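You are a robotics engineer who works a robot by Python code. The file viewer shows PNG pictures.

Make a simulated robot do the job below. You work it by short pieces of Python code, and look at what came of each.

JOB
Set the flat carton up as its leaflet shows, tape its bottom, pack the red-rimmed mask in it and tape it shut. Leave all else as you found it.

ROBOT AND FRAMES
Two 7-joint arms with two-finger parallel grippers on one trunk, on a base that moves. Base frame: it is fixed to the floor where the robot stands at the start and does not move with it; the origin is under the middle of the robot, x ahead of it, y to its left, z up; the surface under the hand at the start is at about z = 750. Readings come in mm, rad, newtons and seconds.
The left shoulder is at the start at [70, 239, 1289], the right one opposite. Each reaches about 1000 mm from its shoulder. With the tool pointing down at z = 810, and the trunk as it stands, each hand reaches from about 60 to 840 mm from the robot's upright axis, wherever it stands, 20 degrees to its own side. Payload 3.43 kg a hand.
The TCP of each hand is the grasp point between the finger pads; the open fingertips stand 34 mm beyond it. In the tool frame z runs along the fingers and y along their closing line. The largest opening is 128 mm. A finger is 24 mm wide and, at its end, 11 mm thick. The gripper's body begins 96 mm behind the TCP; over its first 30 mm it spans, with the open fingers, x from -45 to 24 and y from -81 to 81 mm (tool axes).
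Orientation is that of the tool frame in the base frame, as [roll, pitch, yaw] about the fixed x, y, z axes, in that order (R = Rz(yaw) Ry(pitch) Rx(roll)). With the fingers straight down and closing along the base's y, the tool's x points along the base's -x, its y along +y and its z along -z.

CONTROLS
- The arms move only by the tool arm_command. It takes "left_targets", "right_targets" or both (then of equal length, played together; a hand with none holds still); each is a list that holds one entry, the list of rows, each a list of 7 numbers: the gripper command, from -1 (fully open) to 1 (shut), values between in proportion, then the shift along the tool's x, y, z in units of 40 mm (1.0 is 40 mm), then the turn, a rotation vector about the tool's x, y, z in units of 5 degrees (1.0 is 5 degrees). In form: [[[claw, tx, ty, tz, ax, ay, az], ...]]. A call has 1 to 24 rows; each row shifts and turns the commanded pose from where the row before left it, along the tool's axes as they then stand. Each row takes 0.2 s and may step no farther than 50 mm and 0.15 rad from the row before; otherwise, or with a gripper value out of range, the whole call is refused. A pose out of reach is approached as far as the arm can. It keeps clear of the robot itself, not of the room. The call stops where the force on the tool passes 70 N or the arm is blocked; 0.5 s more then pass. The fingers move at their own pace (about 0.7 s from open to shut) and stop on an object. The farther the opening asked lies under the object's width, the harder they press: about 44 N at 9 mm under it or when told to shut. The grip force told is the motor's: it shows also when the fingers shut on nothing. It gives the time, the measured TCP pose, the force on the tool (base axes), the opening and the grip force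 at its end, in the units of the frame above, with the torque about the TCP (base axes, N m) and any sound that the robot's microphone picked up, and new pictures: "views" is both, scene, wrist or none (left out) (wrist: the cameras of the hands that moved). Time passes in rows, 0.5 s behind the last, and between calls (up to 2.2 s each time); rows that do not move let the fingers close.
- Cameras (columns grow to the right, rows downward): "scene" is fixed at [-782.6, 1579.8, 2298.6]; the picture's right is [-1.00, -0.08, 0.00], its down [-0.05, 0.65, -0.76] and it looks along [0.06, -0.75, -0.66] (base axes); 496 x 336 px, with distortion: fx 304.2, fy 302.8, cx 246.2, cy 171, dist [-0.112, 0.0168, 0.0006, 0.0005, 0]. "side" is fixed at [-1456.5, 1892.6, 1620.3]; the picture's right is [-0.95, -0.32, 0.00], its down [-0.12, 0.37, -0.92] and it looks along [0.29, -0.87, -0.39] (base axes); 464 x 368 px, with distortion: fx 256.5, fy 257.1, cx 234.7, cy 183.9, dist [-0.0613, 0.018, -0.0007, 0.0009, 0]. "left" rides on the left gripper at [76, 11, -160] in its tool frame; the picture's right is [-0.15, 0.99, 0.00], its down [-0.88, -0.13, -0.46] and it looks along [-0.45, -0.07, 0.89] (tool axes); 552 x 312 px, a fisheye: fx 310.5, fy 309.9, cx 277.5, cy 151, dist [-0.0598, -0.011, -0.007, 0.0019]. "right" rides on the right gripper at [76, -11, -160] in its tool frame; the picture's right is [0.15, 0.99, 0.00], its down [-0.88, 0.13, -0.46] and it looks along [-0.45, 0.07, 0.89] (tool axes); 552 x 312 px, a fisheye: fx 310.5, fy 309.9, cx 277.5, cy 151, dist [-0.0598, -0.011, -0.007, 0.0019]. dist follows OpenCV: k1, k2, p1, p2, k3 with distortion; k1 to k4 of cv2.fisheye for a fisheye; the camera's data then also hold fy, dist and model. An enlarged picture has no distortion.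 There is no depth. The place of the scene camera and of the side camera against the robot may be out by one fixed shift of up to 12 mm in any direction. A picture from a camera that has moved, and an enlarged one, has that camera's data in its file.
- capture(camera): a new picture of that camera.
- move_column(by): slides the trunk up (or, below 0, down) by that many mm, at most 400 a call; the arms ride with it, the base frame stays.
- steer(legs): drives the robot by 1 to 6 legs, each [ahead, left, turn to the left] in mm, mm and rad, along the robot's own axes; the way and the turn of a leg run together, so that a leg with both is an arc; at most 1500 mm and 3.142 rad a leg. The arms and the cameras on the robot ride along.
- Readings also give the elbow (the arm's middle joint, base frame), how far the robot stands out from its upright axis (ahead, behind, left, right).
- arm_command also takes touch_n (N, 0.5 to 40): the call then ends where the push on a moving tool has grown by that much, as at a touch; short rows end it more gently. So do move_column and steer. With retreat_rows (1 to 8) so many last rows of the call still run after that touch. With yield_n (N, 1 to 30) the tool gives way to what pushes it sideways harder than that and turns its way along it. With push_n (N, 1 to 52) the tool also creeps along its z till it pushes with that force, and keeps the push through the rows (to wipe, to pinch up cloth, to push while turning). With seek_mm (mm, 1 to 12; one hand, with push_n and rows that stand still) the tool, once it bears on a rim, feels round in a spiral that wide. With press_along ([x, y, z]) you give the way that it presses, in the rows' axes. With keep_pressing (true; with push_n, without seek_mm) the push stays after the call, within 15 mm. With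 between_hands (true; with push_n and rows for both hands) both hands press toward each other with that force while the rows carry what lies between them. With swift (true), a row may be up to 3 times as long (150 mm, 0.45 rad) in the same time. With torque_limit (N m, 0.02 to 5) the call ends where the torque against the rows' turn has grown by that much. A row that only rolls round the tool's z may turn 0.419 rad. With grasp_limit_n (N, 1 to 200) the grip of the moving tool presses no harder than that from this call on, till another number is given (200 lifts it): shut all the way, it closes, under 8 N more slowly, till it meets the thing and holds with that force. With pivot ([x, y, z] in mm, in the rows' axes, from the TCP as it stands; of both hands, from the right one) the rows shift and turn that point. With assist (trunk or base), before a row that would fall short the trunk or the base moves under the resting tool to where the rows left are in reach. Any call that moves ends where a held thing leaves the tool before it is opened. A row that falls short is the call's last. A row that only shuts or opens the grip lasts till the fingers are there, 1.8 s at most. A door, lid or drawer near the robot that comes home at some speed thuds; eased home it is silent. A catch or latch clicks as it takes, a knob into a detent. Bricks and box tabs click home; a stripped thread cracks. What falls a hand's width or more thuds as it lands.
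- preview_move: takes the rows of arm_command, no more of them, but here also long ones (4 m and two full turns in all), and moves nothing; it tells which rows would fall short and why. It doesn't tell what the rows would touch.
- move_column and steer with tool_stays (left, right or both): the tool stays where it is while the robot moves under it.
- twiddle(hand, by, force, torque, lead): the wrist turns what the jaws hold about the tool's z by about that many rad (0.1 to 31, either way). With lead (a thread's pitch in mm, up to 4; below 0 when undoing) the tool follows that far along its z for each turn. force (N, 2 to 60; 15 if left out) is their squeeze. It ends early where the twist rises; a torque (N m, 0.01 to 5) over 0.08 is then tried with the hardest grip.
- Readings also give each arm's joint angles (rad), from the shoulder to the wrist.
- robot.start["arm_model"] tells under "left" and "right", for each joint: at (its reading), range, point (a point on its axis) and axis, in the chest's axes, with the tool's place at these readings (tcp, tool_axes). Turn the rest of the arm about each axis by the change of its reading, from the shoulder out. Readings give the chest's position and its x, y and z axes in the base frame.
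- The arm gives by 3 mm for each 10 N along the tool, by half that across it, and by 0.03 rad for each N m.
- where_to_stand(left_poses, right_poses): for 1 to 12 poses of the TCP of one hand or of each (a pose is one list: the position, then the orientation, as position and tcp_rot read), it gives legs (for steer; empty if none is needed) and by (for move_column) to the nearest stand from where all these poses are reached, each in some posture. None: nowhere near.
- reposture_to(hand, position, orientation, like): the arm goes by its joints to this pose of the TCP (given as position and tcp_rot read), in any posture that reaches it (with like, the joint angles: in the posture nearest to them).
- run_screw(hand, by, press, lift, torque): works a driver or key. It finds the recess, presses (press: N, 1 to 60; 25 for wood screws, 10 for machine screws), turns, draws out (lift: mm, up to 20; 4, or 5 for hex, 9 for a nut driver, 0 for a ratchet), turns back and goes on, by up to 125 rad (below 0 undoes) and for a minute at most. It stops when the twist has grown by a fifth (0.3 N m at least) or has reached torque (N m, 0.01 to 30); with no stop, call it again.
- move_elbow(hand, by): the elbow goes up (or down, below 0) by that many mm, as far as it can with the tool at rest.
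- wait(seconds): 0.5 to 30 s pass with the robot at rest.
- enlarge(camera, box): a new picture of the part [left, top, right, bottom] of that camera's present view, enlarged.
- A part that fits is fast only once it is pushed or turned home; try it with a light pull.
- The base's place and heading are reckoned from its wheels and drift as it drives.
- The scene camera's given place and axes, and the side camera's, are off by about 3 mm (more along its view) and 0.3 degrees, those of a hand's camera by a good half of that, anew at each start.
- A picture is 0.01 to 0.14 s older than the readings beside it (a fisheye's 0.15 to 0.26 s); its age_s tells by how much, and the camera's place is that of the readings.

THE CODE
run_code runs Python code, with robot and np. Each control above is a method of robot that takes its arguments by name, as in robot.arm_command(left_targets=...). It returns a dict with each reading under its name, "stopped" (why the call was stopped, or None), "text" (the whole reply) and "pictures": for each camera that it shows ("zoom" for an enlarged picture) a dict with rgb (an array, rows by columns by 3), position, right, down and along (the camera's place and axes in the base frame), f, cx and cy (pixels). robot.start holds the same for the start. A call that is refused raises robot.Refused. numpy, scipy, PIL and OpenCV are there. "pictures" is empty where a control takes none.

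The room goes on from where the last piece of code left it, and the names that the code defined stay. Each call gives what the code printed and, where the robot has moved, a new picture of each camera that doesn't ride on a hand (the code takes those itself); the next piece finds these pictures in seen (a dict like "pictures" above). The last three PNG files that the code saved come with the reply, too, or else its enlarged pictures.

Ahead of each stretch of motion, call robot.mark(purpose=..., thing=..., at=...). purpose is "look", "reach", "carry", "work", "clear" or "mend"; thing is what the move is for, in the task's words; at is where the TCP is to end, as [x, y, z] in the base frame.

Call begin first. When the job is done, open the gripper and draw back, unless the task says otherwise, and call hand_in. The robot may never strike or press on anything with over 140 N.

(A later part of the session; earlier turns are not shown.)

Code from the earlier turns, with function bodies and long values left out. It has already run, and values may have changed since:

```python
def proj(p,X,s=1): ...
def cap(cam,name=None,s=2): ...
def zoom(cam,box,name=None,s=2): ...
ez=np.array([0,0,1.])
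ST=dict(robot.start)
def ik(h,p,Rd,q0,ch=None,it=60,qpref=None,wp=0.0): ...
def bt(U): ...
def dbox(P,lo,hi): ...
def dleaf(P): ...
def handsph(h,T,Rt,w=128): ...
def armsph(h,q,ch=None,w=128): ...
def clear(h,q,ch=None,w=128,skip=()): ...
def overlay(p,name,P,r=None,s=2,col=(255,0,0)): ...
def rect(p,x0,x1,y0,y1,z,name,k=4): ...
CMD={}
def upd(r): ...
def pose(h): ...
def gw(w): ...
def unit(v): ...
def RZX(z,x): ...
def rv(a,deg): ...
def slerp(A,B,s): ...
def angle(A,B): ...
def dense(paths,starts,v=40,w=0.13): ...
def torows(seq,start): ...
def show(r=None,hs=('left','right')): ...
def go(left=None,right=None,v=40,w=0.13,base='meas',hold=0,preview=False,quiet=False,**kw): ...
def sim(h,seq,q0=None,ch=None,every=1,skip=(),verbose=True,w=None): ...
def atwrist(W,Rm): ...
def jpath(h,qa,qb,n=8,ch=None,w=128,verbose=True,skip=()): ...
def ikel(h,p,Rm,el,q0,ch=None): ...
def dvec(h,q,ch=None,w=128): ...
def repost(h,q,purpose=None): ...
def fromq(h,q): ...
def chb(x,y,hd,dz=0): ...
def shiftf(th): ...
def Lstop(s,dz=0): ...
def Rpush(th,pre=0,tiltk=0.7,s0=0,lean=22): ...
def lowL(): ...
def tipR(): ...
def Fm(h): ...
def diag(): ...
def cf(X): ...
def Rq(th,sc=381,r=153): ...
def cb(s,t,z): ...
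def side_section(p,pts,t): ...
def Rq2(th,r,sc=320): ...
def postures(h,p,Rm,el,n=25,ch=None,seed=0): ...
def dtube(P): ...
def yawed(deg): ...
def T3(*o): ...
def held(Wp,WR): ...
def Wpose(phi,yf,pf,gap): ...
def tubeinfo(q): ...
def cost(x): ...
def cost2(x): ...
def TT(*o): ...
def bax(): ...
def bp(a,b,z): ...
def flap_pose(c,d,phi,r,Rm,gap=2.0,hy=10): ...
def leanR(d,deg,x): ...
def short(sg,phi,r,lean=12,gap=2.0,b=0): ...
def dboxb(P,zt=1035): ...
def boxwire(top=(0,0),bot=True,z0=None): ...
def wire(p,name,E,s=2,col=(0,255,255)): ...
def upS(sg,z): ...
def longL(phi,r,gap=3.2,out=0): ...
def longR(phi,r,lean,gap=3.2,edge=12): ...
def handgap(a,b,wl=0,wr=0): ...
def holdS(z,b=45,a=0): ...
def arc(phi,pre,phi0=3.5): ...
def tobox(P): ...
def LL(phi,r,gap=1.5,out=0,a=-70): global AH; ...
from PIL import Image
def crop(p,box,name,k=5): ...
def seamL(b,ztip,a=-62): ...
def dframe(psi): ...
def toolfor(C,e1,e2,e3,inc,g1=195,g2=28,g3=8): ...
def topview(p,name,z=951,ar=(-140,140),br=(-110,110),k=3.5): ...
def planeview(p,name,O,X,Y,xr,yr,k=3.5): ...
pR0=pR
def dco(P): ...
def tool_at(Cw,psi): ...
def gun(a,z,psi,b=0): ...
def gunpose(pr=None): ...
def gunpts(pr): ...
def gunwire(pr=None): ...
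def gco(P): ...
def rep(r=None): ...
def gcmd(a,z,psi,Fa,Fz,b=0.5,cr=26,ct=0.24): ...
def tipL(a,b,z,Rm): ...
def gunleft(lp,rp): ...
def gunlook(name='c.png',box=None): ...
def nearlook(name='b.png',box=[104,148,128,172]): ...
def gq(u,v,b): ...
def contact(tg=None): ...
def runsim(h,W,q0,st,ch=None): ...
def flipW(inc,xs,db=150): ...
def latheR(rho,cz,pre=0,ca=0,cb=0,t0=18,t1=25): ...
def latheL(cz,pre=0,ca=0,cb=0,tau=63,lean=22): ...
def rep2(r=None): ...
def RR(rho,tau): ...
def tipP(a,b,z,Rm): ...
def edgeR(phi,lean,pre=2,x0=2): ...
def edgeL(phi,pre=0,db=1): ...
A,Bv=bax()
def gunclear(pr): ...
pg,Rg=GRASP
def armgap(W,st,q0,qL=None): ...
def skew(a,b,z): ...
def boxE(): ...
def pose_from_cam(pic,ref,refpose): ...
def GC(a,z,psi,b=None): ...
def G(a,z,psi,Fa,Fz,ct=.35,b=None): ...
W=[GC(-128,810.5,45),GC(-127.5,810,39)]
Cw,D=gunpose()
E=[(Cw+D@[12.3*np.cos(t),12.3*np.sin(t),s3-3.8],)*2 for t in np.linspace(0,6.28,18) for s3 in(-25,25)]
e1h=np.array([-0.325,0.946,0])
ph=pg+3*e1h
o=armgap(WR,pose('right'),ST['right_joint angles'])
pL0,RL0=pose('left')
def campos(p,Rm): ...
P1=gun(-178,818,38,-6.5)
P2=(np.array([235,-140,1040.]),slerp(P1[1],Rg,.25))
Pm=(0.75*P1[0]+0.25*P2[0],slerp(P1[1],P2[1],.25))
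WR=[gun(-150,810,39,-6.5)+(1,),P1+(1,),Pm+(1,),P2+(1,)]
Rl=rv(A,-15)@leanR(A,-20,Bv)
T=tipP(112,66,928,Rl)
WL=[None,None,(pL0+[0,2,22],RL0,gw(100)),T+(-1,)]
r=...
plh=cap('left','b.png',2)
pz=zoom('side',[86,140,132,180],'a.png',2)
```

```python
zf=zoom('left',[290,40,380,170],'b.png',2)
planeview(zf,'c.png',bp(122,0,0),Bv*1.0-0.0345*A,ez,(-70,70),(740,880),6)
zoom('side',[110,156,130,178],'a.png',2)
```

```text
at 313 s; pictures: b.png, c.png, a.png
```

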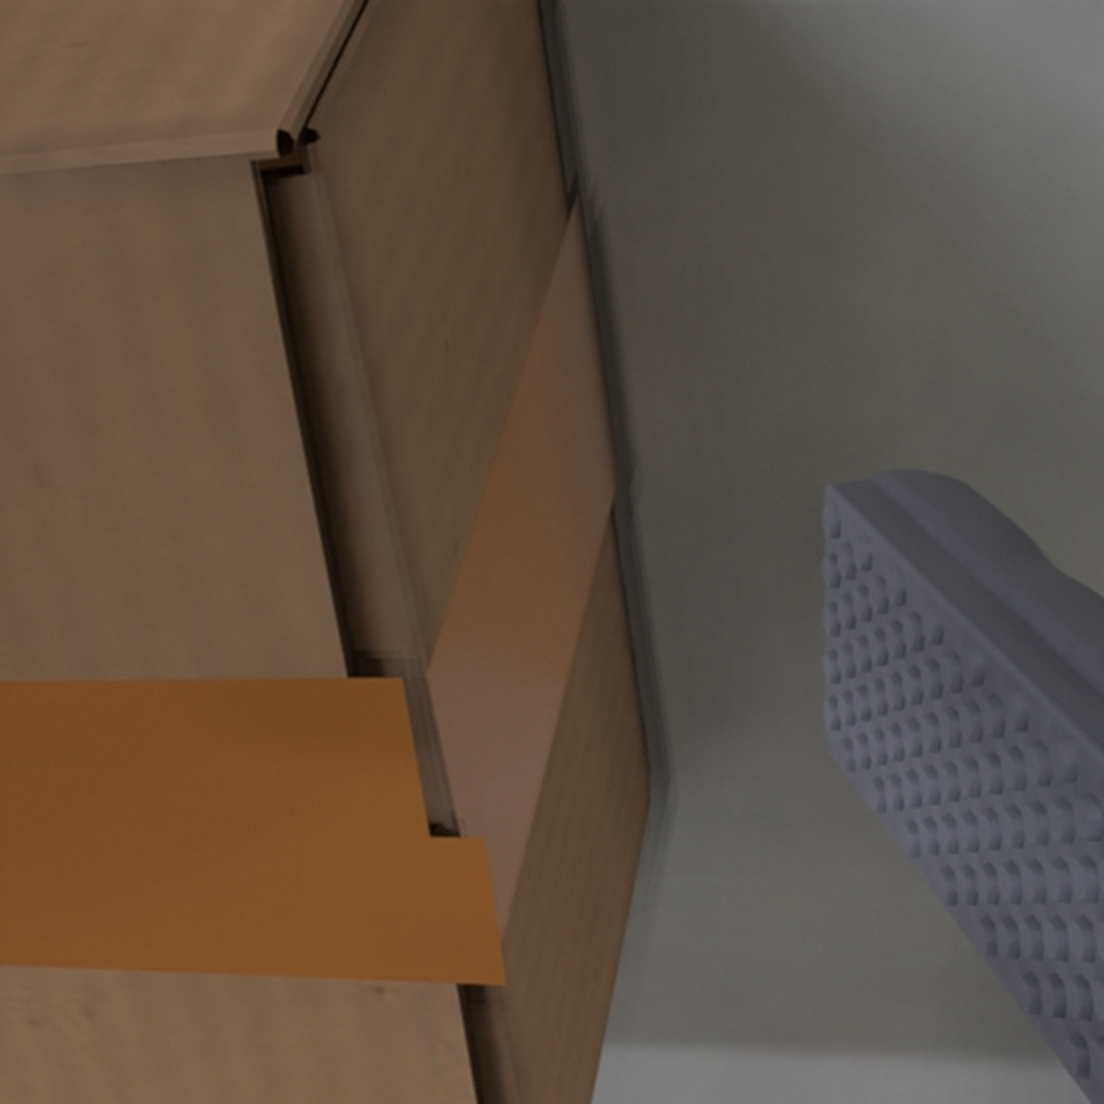

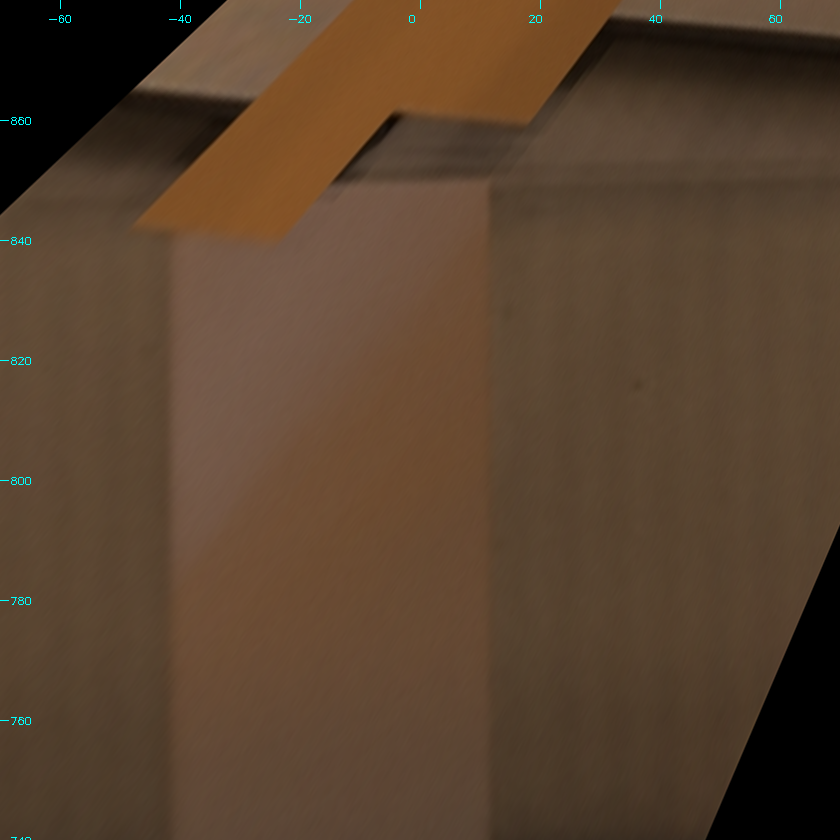

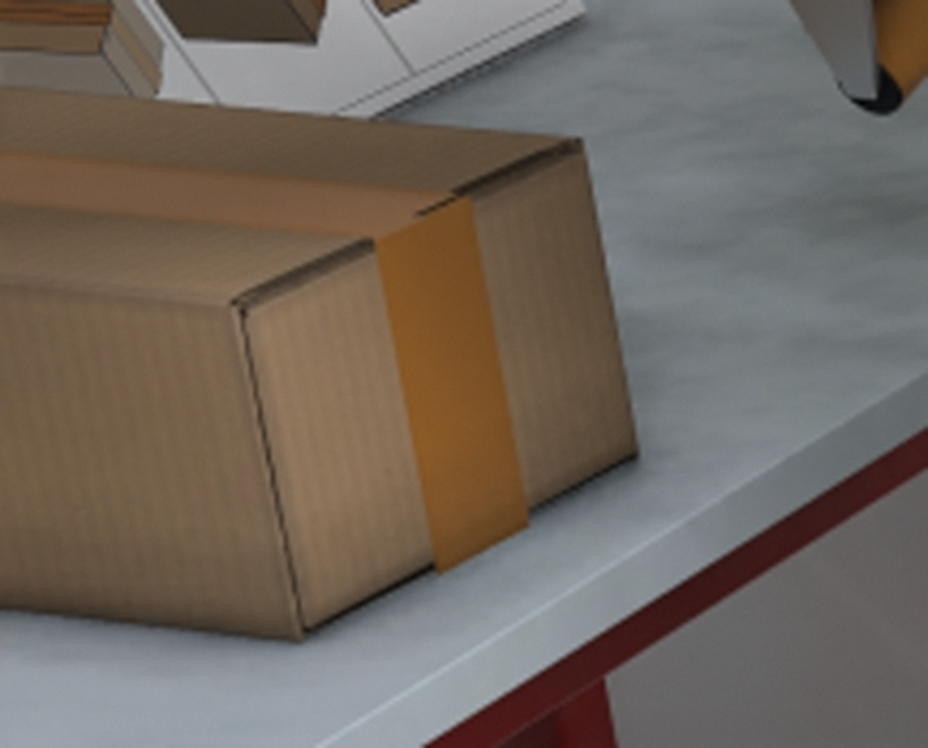

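```python
CMD['right']=pose('right'); CMD['left']=pose('left')
WR=[(np.array([410,-315,965.]),slerp(P1[1],Rg,.7),1),(ph+[-8,3,75],Rg,1),(ph+[0,0,10],Rg,1)]
print(armgap(WR,pose('right'),ST['right_joint angles']).T)
Rend=rv(A,-8)@leanR(A,5,Bv); TE=tipP(-90,120,985,Rend)
Tm=(0.5*(pose('left')[0]+TE[0])+[0,-5,5],slerp(pose('left')[1],Rend,.5))
WL=[Tm+(-1,),TE+(-1,),None]
q=runsim('left',WL[:2],ST['left_joint angles'],pose('left'))
seq=dense({'left':WL[:2]},{'left':pose('left')},20,0.1)['left']; q=np.array(ST['left_joint angles'])
for p,Rm,g in seq:
    q,_,_=ik('left',p,Rm,q); c=clear('left',q,None,128); print(min(v[0] for v in c.values()),end=' ')
zoom('scene',[70,155,125,200],'c.png',2)
```

```text
[[340 350 351 352 354 358 363 371 375 375 375 375 375 375 375 375 375]
 [279 296 306 316 328 342 347 346 346 342 343 348 356 365 370 376 383]
 [ 90  86  83  81  81  81  83  86  90  85  81  79  77  73  52  30   8]
 [349 336 320 304 289 274 258 242 227 207 187 168 149 129 116 106 100]
 [113 136 150 161 174 187 185 184 186 178 176 180 190 203 205 206 207]
 [428 413 399 384 370 355 339 324 308 287 265 242 219 196 183 169 156]]
   [468. 113. 993.] err 0 elb [ 253.  394. 1210.] wr [ 497.  161. 1223.] [1.31, 0.62, -1.38, 1.7, 1.59, -1.56, -0.69] [('post', (48, 13)), ('post2', (48, 13))]
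   [ 359.  139. 1019.] err 0 elb [ 171.  464. 1225.] wr [ 337.  171. 1251.] [1.3, 0.87, -1.38, 2.25, 1.39, -1.5, -0.37] [('post', (126, 15)), ('post2', (126, 15))]
51 41 37 38 41 48 57 67 80 94 109 126
at 313 s; pictures: c.png
```

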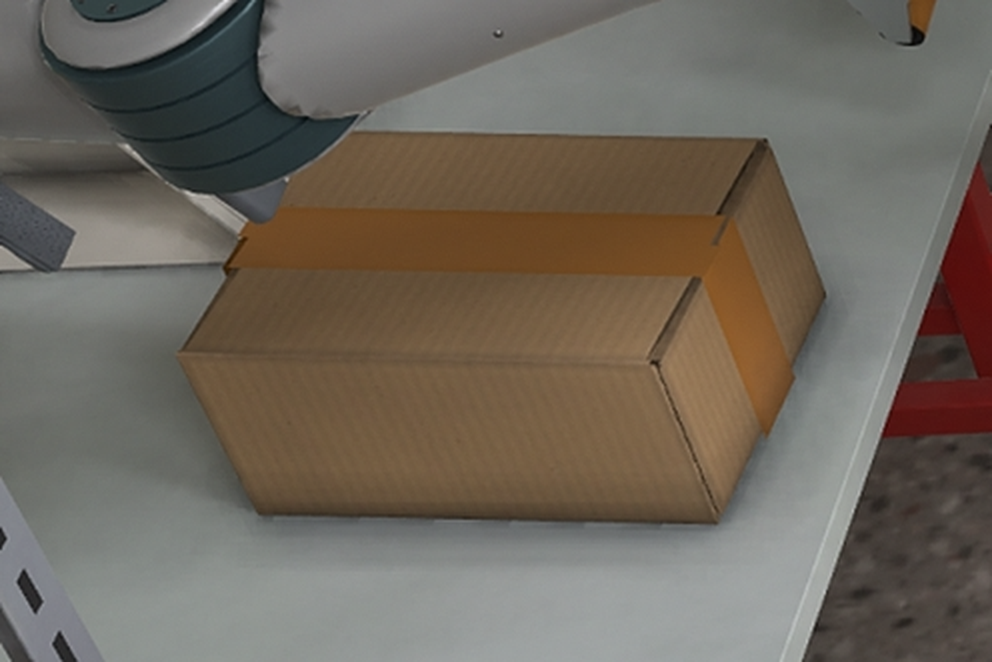

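```python
Rend=rv(A,-5)@leanR(A,5,Bv); TE=tipP(-130,100,985,Rend)
Tm=tipP(10,45,960,slerp(pose('left')[1],Rend,.55))
WL=[Tm+(-1,),TE+(-1,),None]
seq=dense({'left':WL[:2]},{'left':pose('left')},20,0.1)['left']; q=np.array(ST['left_joint angles']); mn=[]
for p,Rm,g in seq:
    q,e,_=ik('left',p,Rm,q); c=clear('left',q,None,128); mn.append(min(v[0] for v in c.values()))
print(mn,q.round(2),e)
assert min(mn)>=48 and e<2
robot.mark(purpose='carry',thing='tape dispenser (back to its place on the table)',at=ph.tolist())
r=go(right=WR,left=WL,v=[32,30,16],w=0.11,base='cmd',quiet=True)
rep(r); print(pose('right')[0]-ph,np.degrees(angle(pose('right')[1],Rg)))
Cw,D=gunpose(); print(Cw,D)
zoom('side',[120,145,152,170],'a.png',2)
```

```text
[54, 47, 45, 47, 52, 58, 63, 71, 81, 91, 102, 115, 128, 142] [ 1.32  0.82 -1.42  2.38  1.36 -1.56 -0.2 ] 1.6854456534082867e-08
Traceback (most recent call last):
  File "code201", line 8, in <module>
    assert min(mn)>=48 and e<2
           ^^^^^^^^^^^^^^^^^^^
AssertionError
at 313 s; pictures: none, as the robot has not moved
```

```python
Tm=tipP(10,25,958,slerp(pose('left')[1],Rend,.6))
WL=[Tm+(-1,),TE+(-1,),None]
seq=dense({'left':WL[:2]},{'left':pose('left')},20,0.1)['left']; q=np.array(ST['left_joint angles']); mn=[]
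for p,Rm,g in seq:
    q,e,_=ik('left',p,Rm,q); c=clear('left',q,None,128); mn.append(min(v[0] for v in c.values()))
print(mn,q.round(2),e)
assert min(mn)>=46 and e<2
robot.mark(purpose='carry',thing='tape dispenser (back to its place on the table)',at=ph.tolist())
r=go(right=WR,left=WL,v=[32,30,16],w=0.11,base='cmd',quiet=True)
rep(r); print(pose('right')[0]-ph,np.degrees(angle(pose('right')[1],Rg)))
Cw,D=gunpose(); print(Cw,D)
zoom('side',[120,145,152,170],'a.png',2)
```

```text
[56, 51, 48, 49, 52, 56, 60, 64, 71, 77, 86, 96, 106, 117, 129, 142] [ 1.32  0.82 -1.43  2.38  1.36 -1.56 -0.2 ] 1.1610988990667633e-08
roller [  61.9 -587.7  795.3] psi 93.0 F(a,b,z) [-0.4 -0.1 -0.5] T [0.23, 0.18, -0.03] w 21.7 | left [-129.7  101.9  984.2] [-0.4, 0.1, -0.3] | (None, None, None)
[ 2.375  1.962 12.3  ] 0.33500577850859137
[ 543.893 -566.121  795.339] [[ 0.945 -0.328 -0.001]
 [ 0.328  0.945  0.016]
 [-0.005 -0.015  1.   ]]
at 318 s; pictures: scene, side, a.png
```

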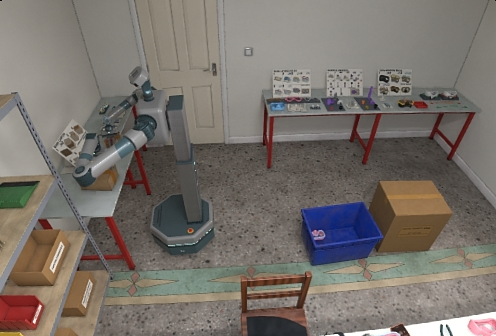

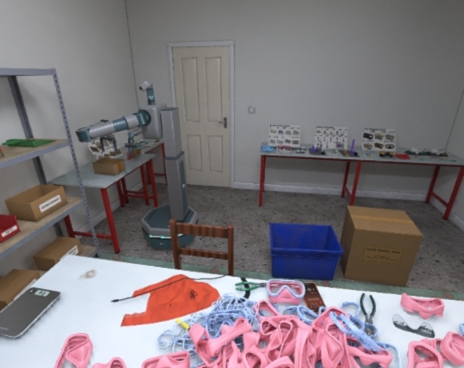

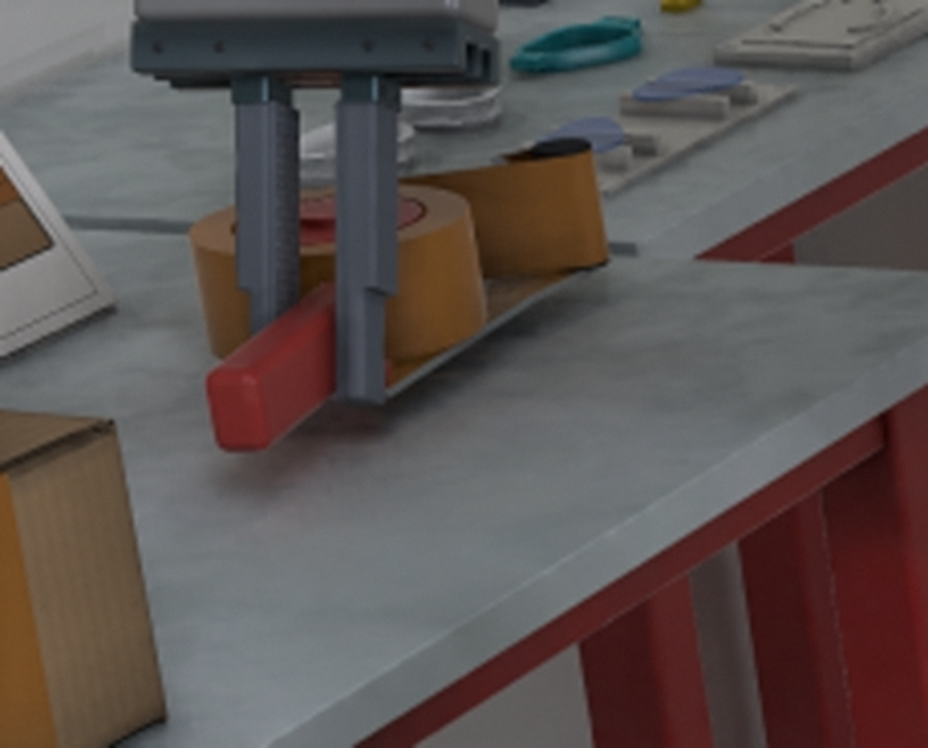

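```python
CMD['right']=pose('right')
r=go(right=[(ph+[0,0,3],Rg,1),(ph+[0,0,-1],Rg,1)],v=[6,2.5],base='cmd',quiet=True,hold=1)
print(pose('right')[0]-ph,ST['right_contact_force'],ST['right_torque'],r['stopped'],r.get('heard'))
zoom('side',[120,145,152,170],'a.png',2)
```

```text
[ 0.075  1.762 -1.   ] [-0.5, -1.4, -1.3] [0.29, 0.09, -0.05] None None
at 319 s; pictures: scene, side, a.png
```

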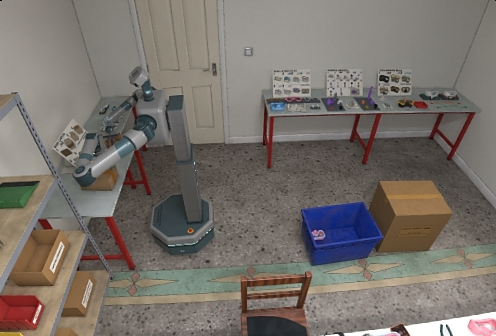

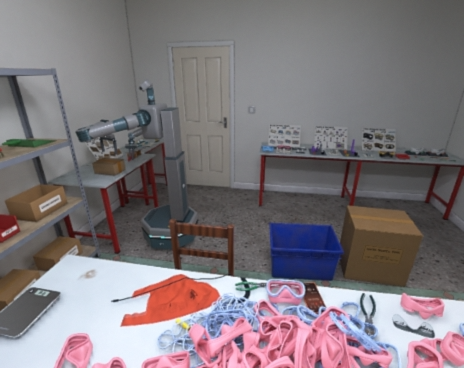

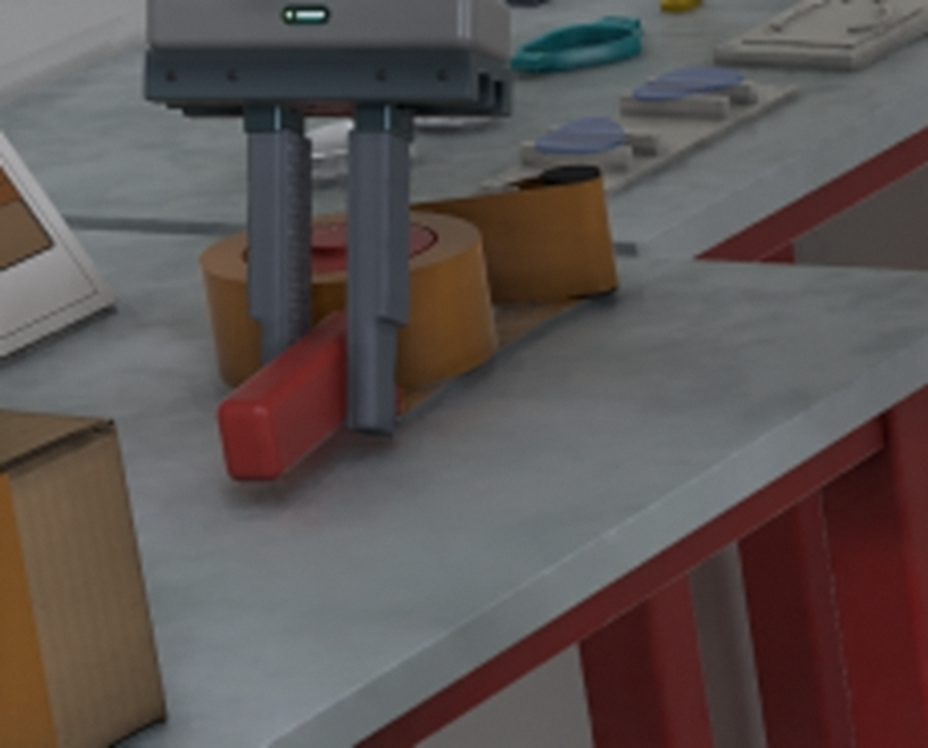

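```python
pc,Rr=CMD['right']
pend=np.array([400,-400,990.])
WR=[(pc-70*Rr[:,2],Rr,gw(56)),(pc-120*Rr[:,2]+[-15,0,10],Rr,gw(100)),(pend,Rr,-1)]
q=runsim('right',WR,ST['right_joint angles'],pose('right'))
robot.mark(purpose='clear',thing='tape dispenser (let go and draw back)',at=pend.tolist())
r=go(right=[(pc,Rr,gw(50))],base='cmd',quiet=True)
print(ST['right_gripper_width'],ST['right_contact_force'],r.get('heard'))
if ST['right_gripper_width']>40:
    r=go(right=WR,v=[22,32,38],base='cmd',quiet=True)
print(pose('right')[0],ST['right_gripper_width'],ST['left_gripper_width'],ST['right_contact_force'],r['stopped'],r.get('heard'))
zoom('side',[78,128,160,190],'a.png',2)
zoom('scene',[50,105,150,205],'c.png',2)
prf=cap('right'); plf=cap('left')
Image.fromarray(np.vstack([plf['rgb'],prf['rgb']])).resize((1104,1248),Image.LANCZOS).save('b.png')
```

```text
[ 519. -401.  852.] err 0 elb [ 293. -687. 1167.] wr [ 552. -494. 1066.] [0.89, 1.1, -1.26, 1.64, -1.45, 1.16, -1.32] [('table', (68, 52)), ('leaf', (178, 78))]
   [ 511. -421.  908.] err 0 elb [ 277. -708. 1197.] wr [ 544. -514. 1122.] [0.94, 1.19, -1.22, 1.72, -1.41, 1.23, -1.29] [('table', (124, 52)), ('leaf', (215, 78))]
   [ 400. -400.  990.] err 0 elb [ 219. -751. 1249.] wr [ 433. -493. 1204.] [0.97, 1.39, -1.19, 2.17, -1.4, 1.21, -1.02] [('table', (206, 52)), ('leaf', (349, 78))]
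49.6 [-0.3, -0.9, 0.0] None
[ 401.5 -399.4  988.1] 128.0 128.2 [1.1, -0.9, -0.6] None None
at 322 s; pictures: scene, side, a.png, c.png, b.png
```

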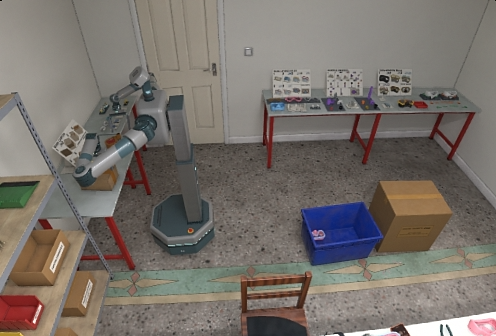

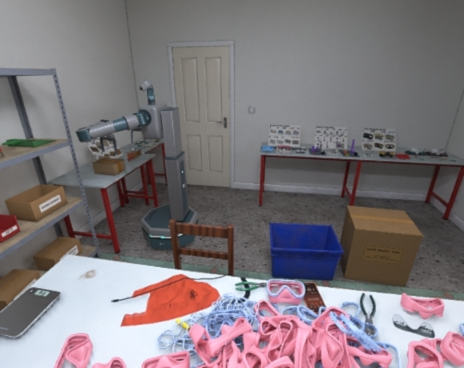

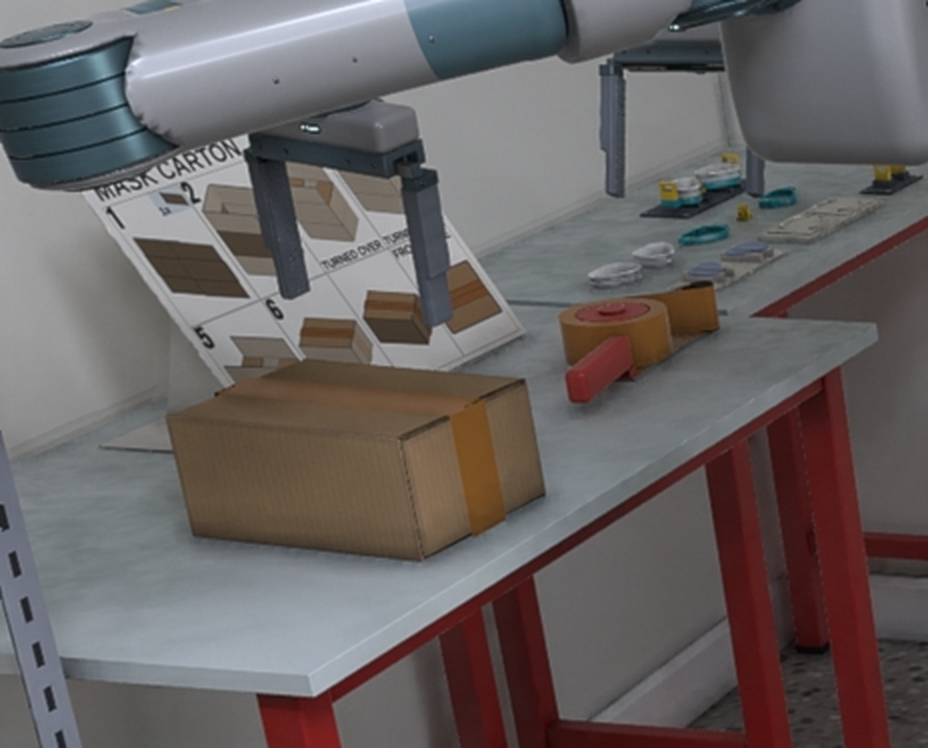

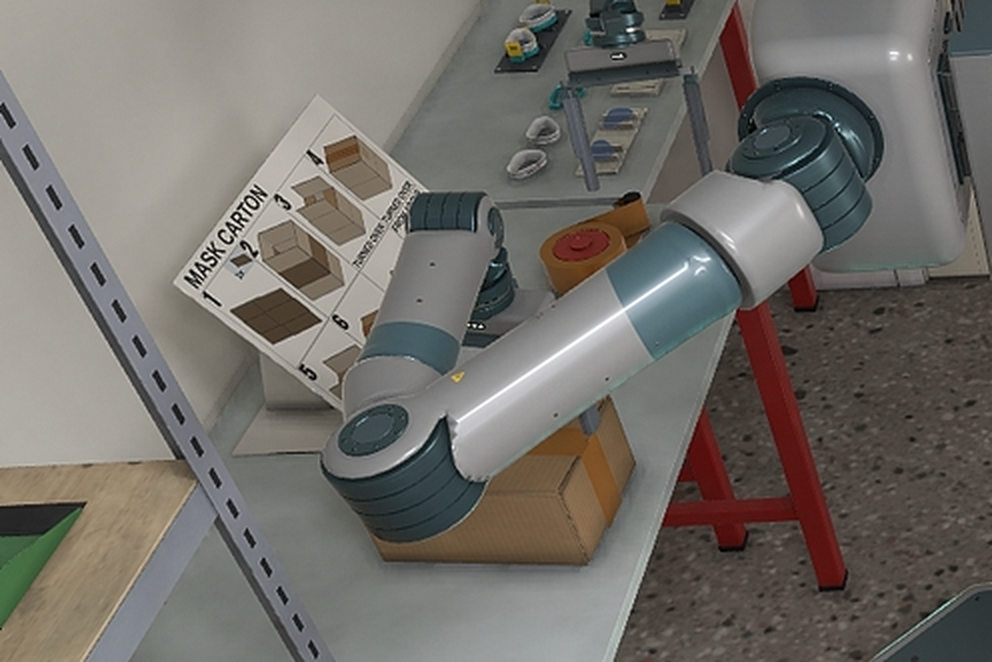

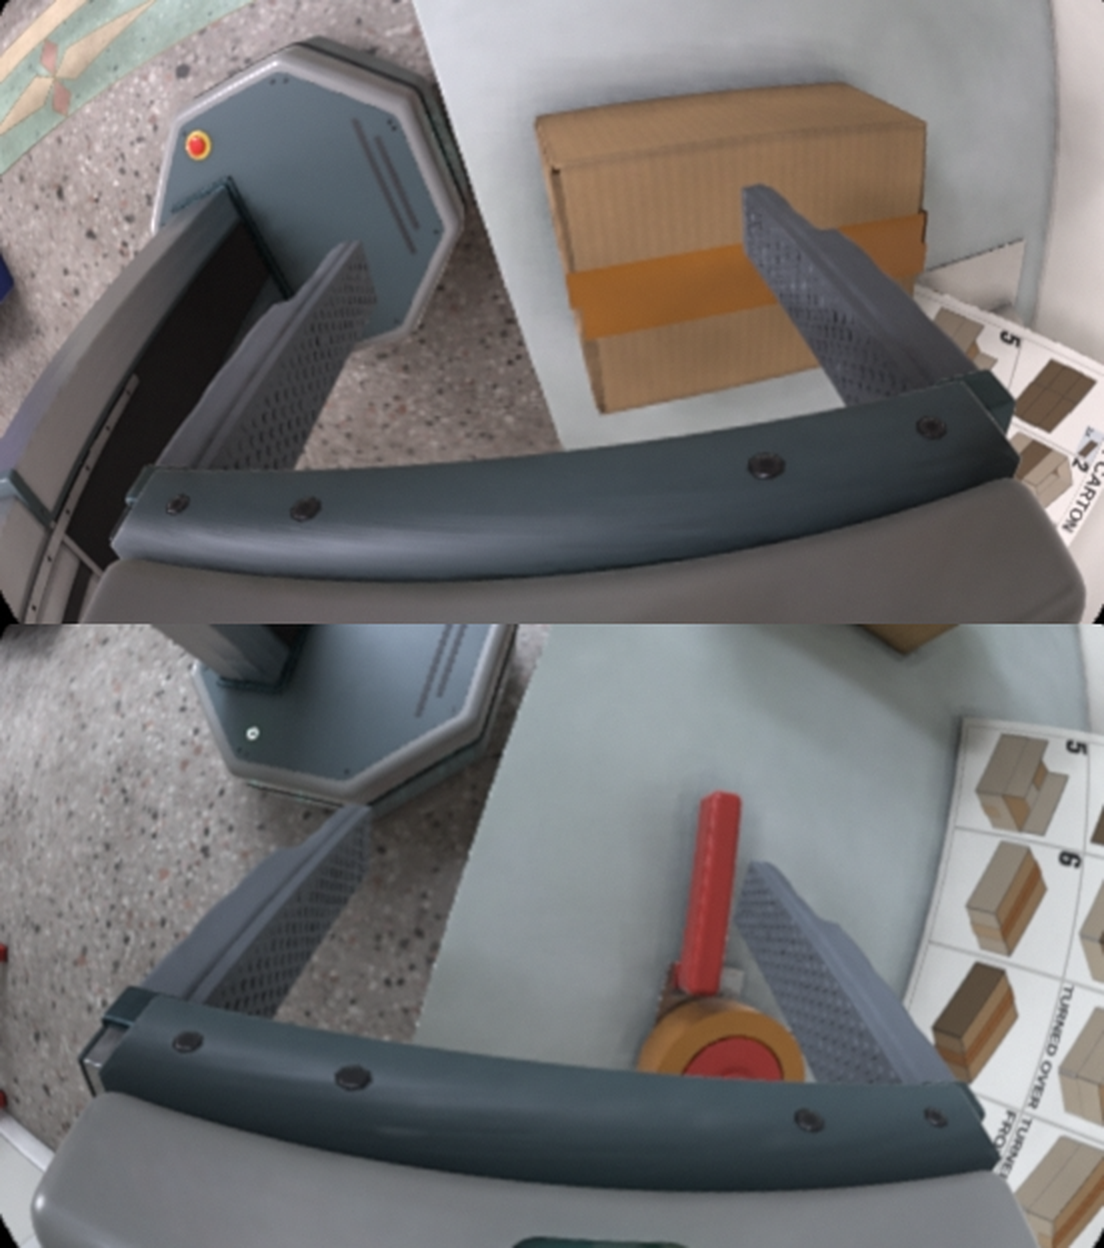

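```python
s0=robot.start['pictures']; n1=cap('scene'); n2=cap('side')
Image.fromarray(np.hstack([s0['scene']['rgb'][60:336,0:240],n1['rgb'][60:336,0:240]])).resize((1440,828),Image.LANCZOS).save('a.png')
Image.fromarray(np.hstack([s0['side']['rgb'][90:270,0:200],n2['rgb'][90:270,0:200]])).resize((1600,720),Image.LANCZOS).save('c.png')
Dh=np.array([[0.946,-0.325,0],[0.325,0.946,0],[0,0,1.]]); O=np.array([544.714,-569.296,803.])
i0=planeview(pR0,'b.png',O,Dh[:,0],Dh[:,1],(-30,130),(20,310),3); i1=planeview(prf,'b.png',O,Dh[:,0],Dh[:,1],(-30,130),(20,310),3)
Image.fromarray(np.hstack([i0,i1])).save('b.png')
```

```text
at 322 s; pictures: a.png, c.png, b.png
```

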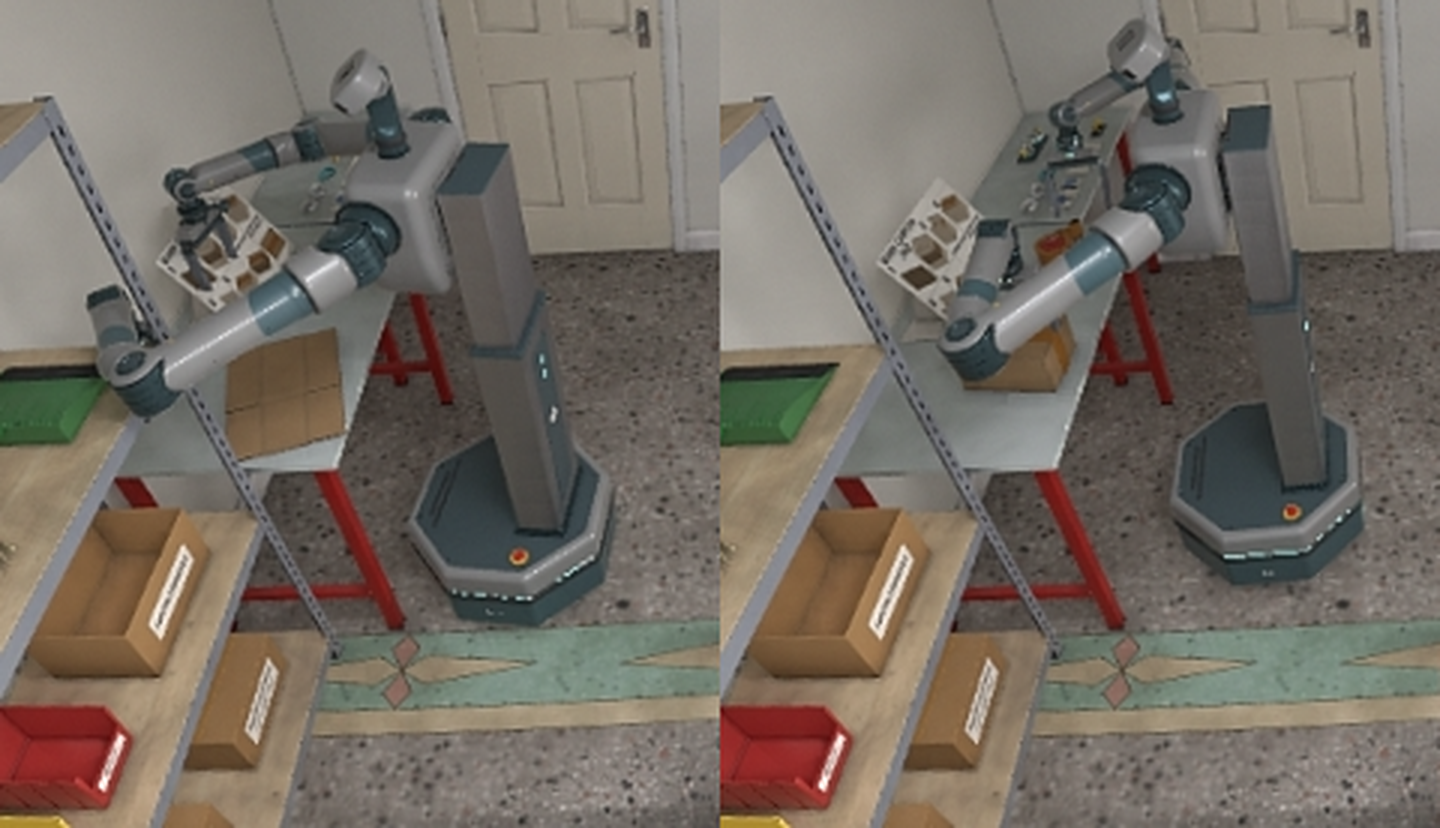

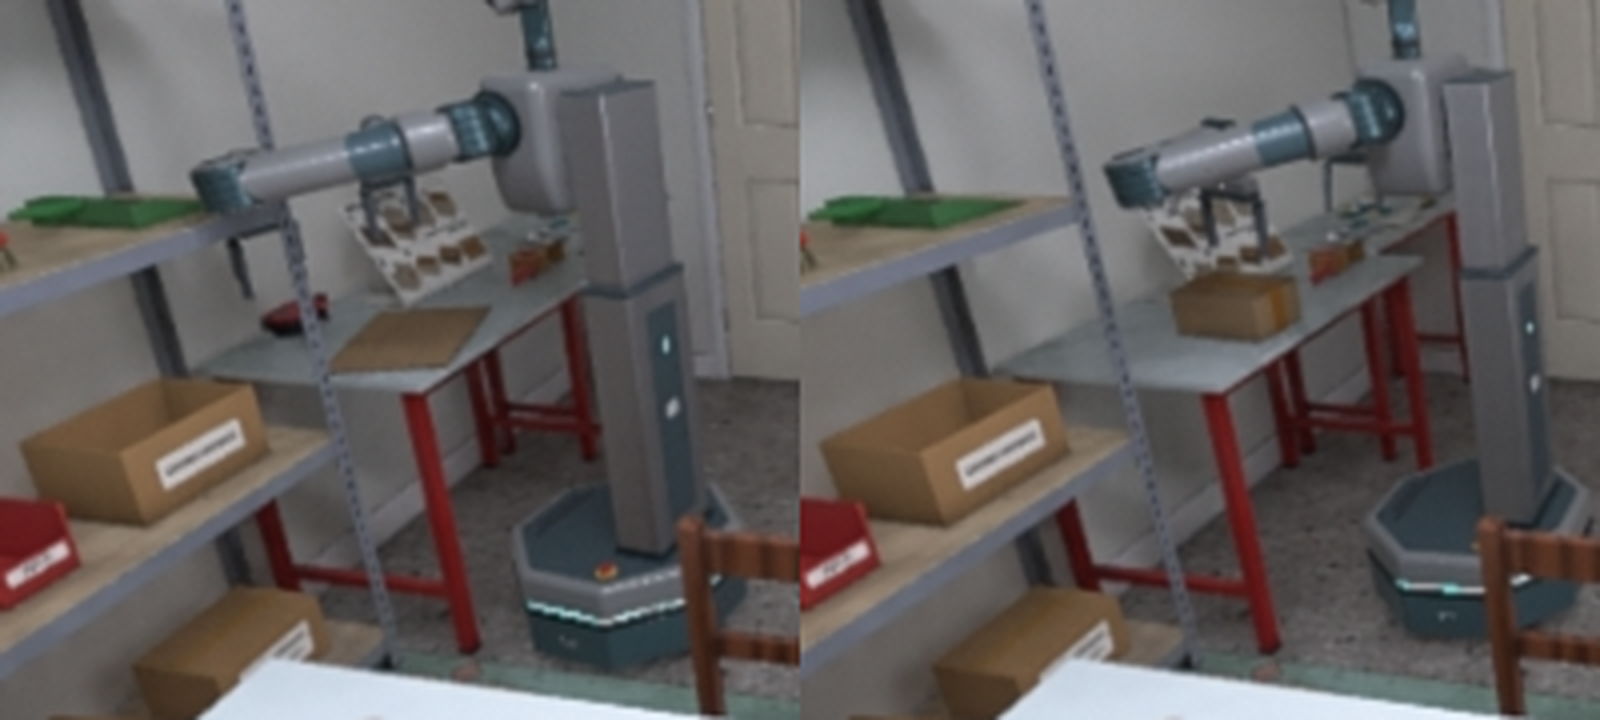

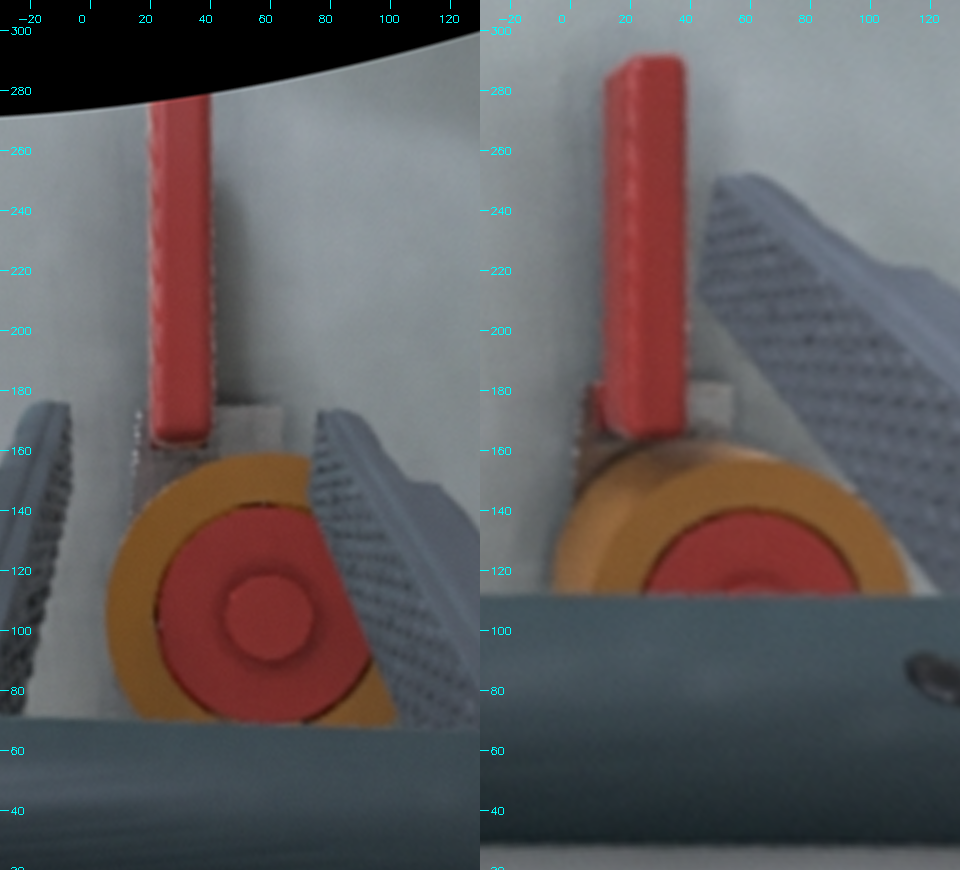

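Request:
hand_in()

```text
Handed in.
```

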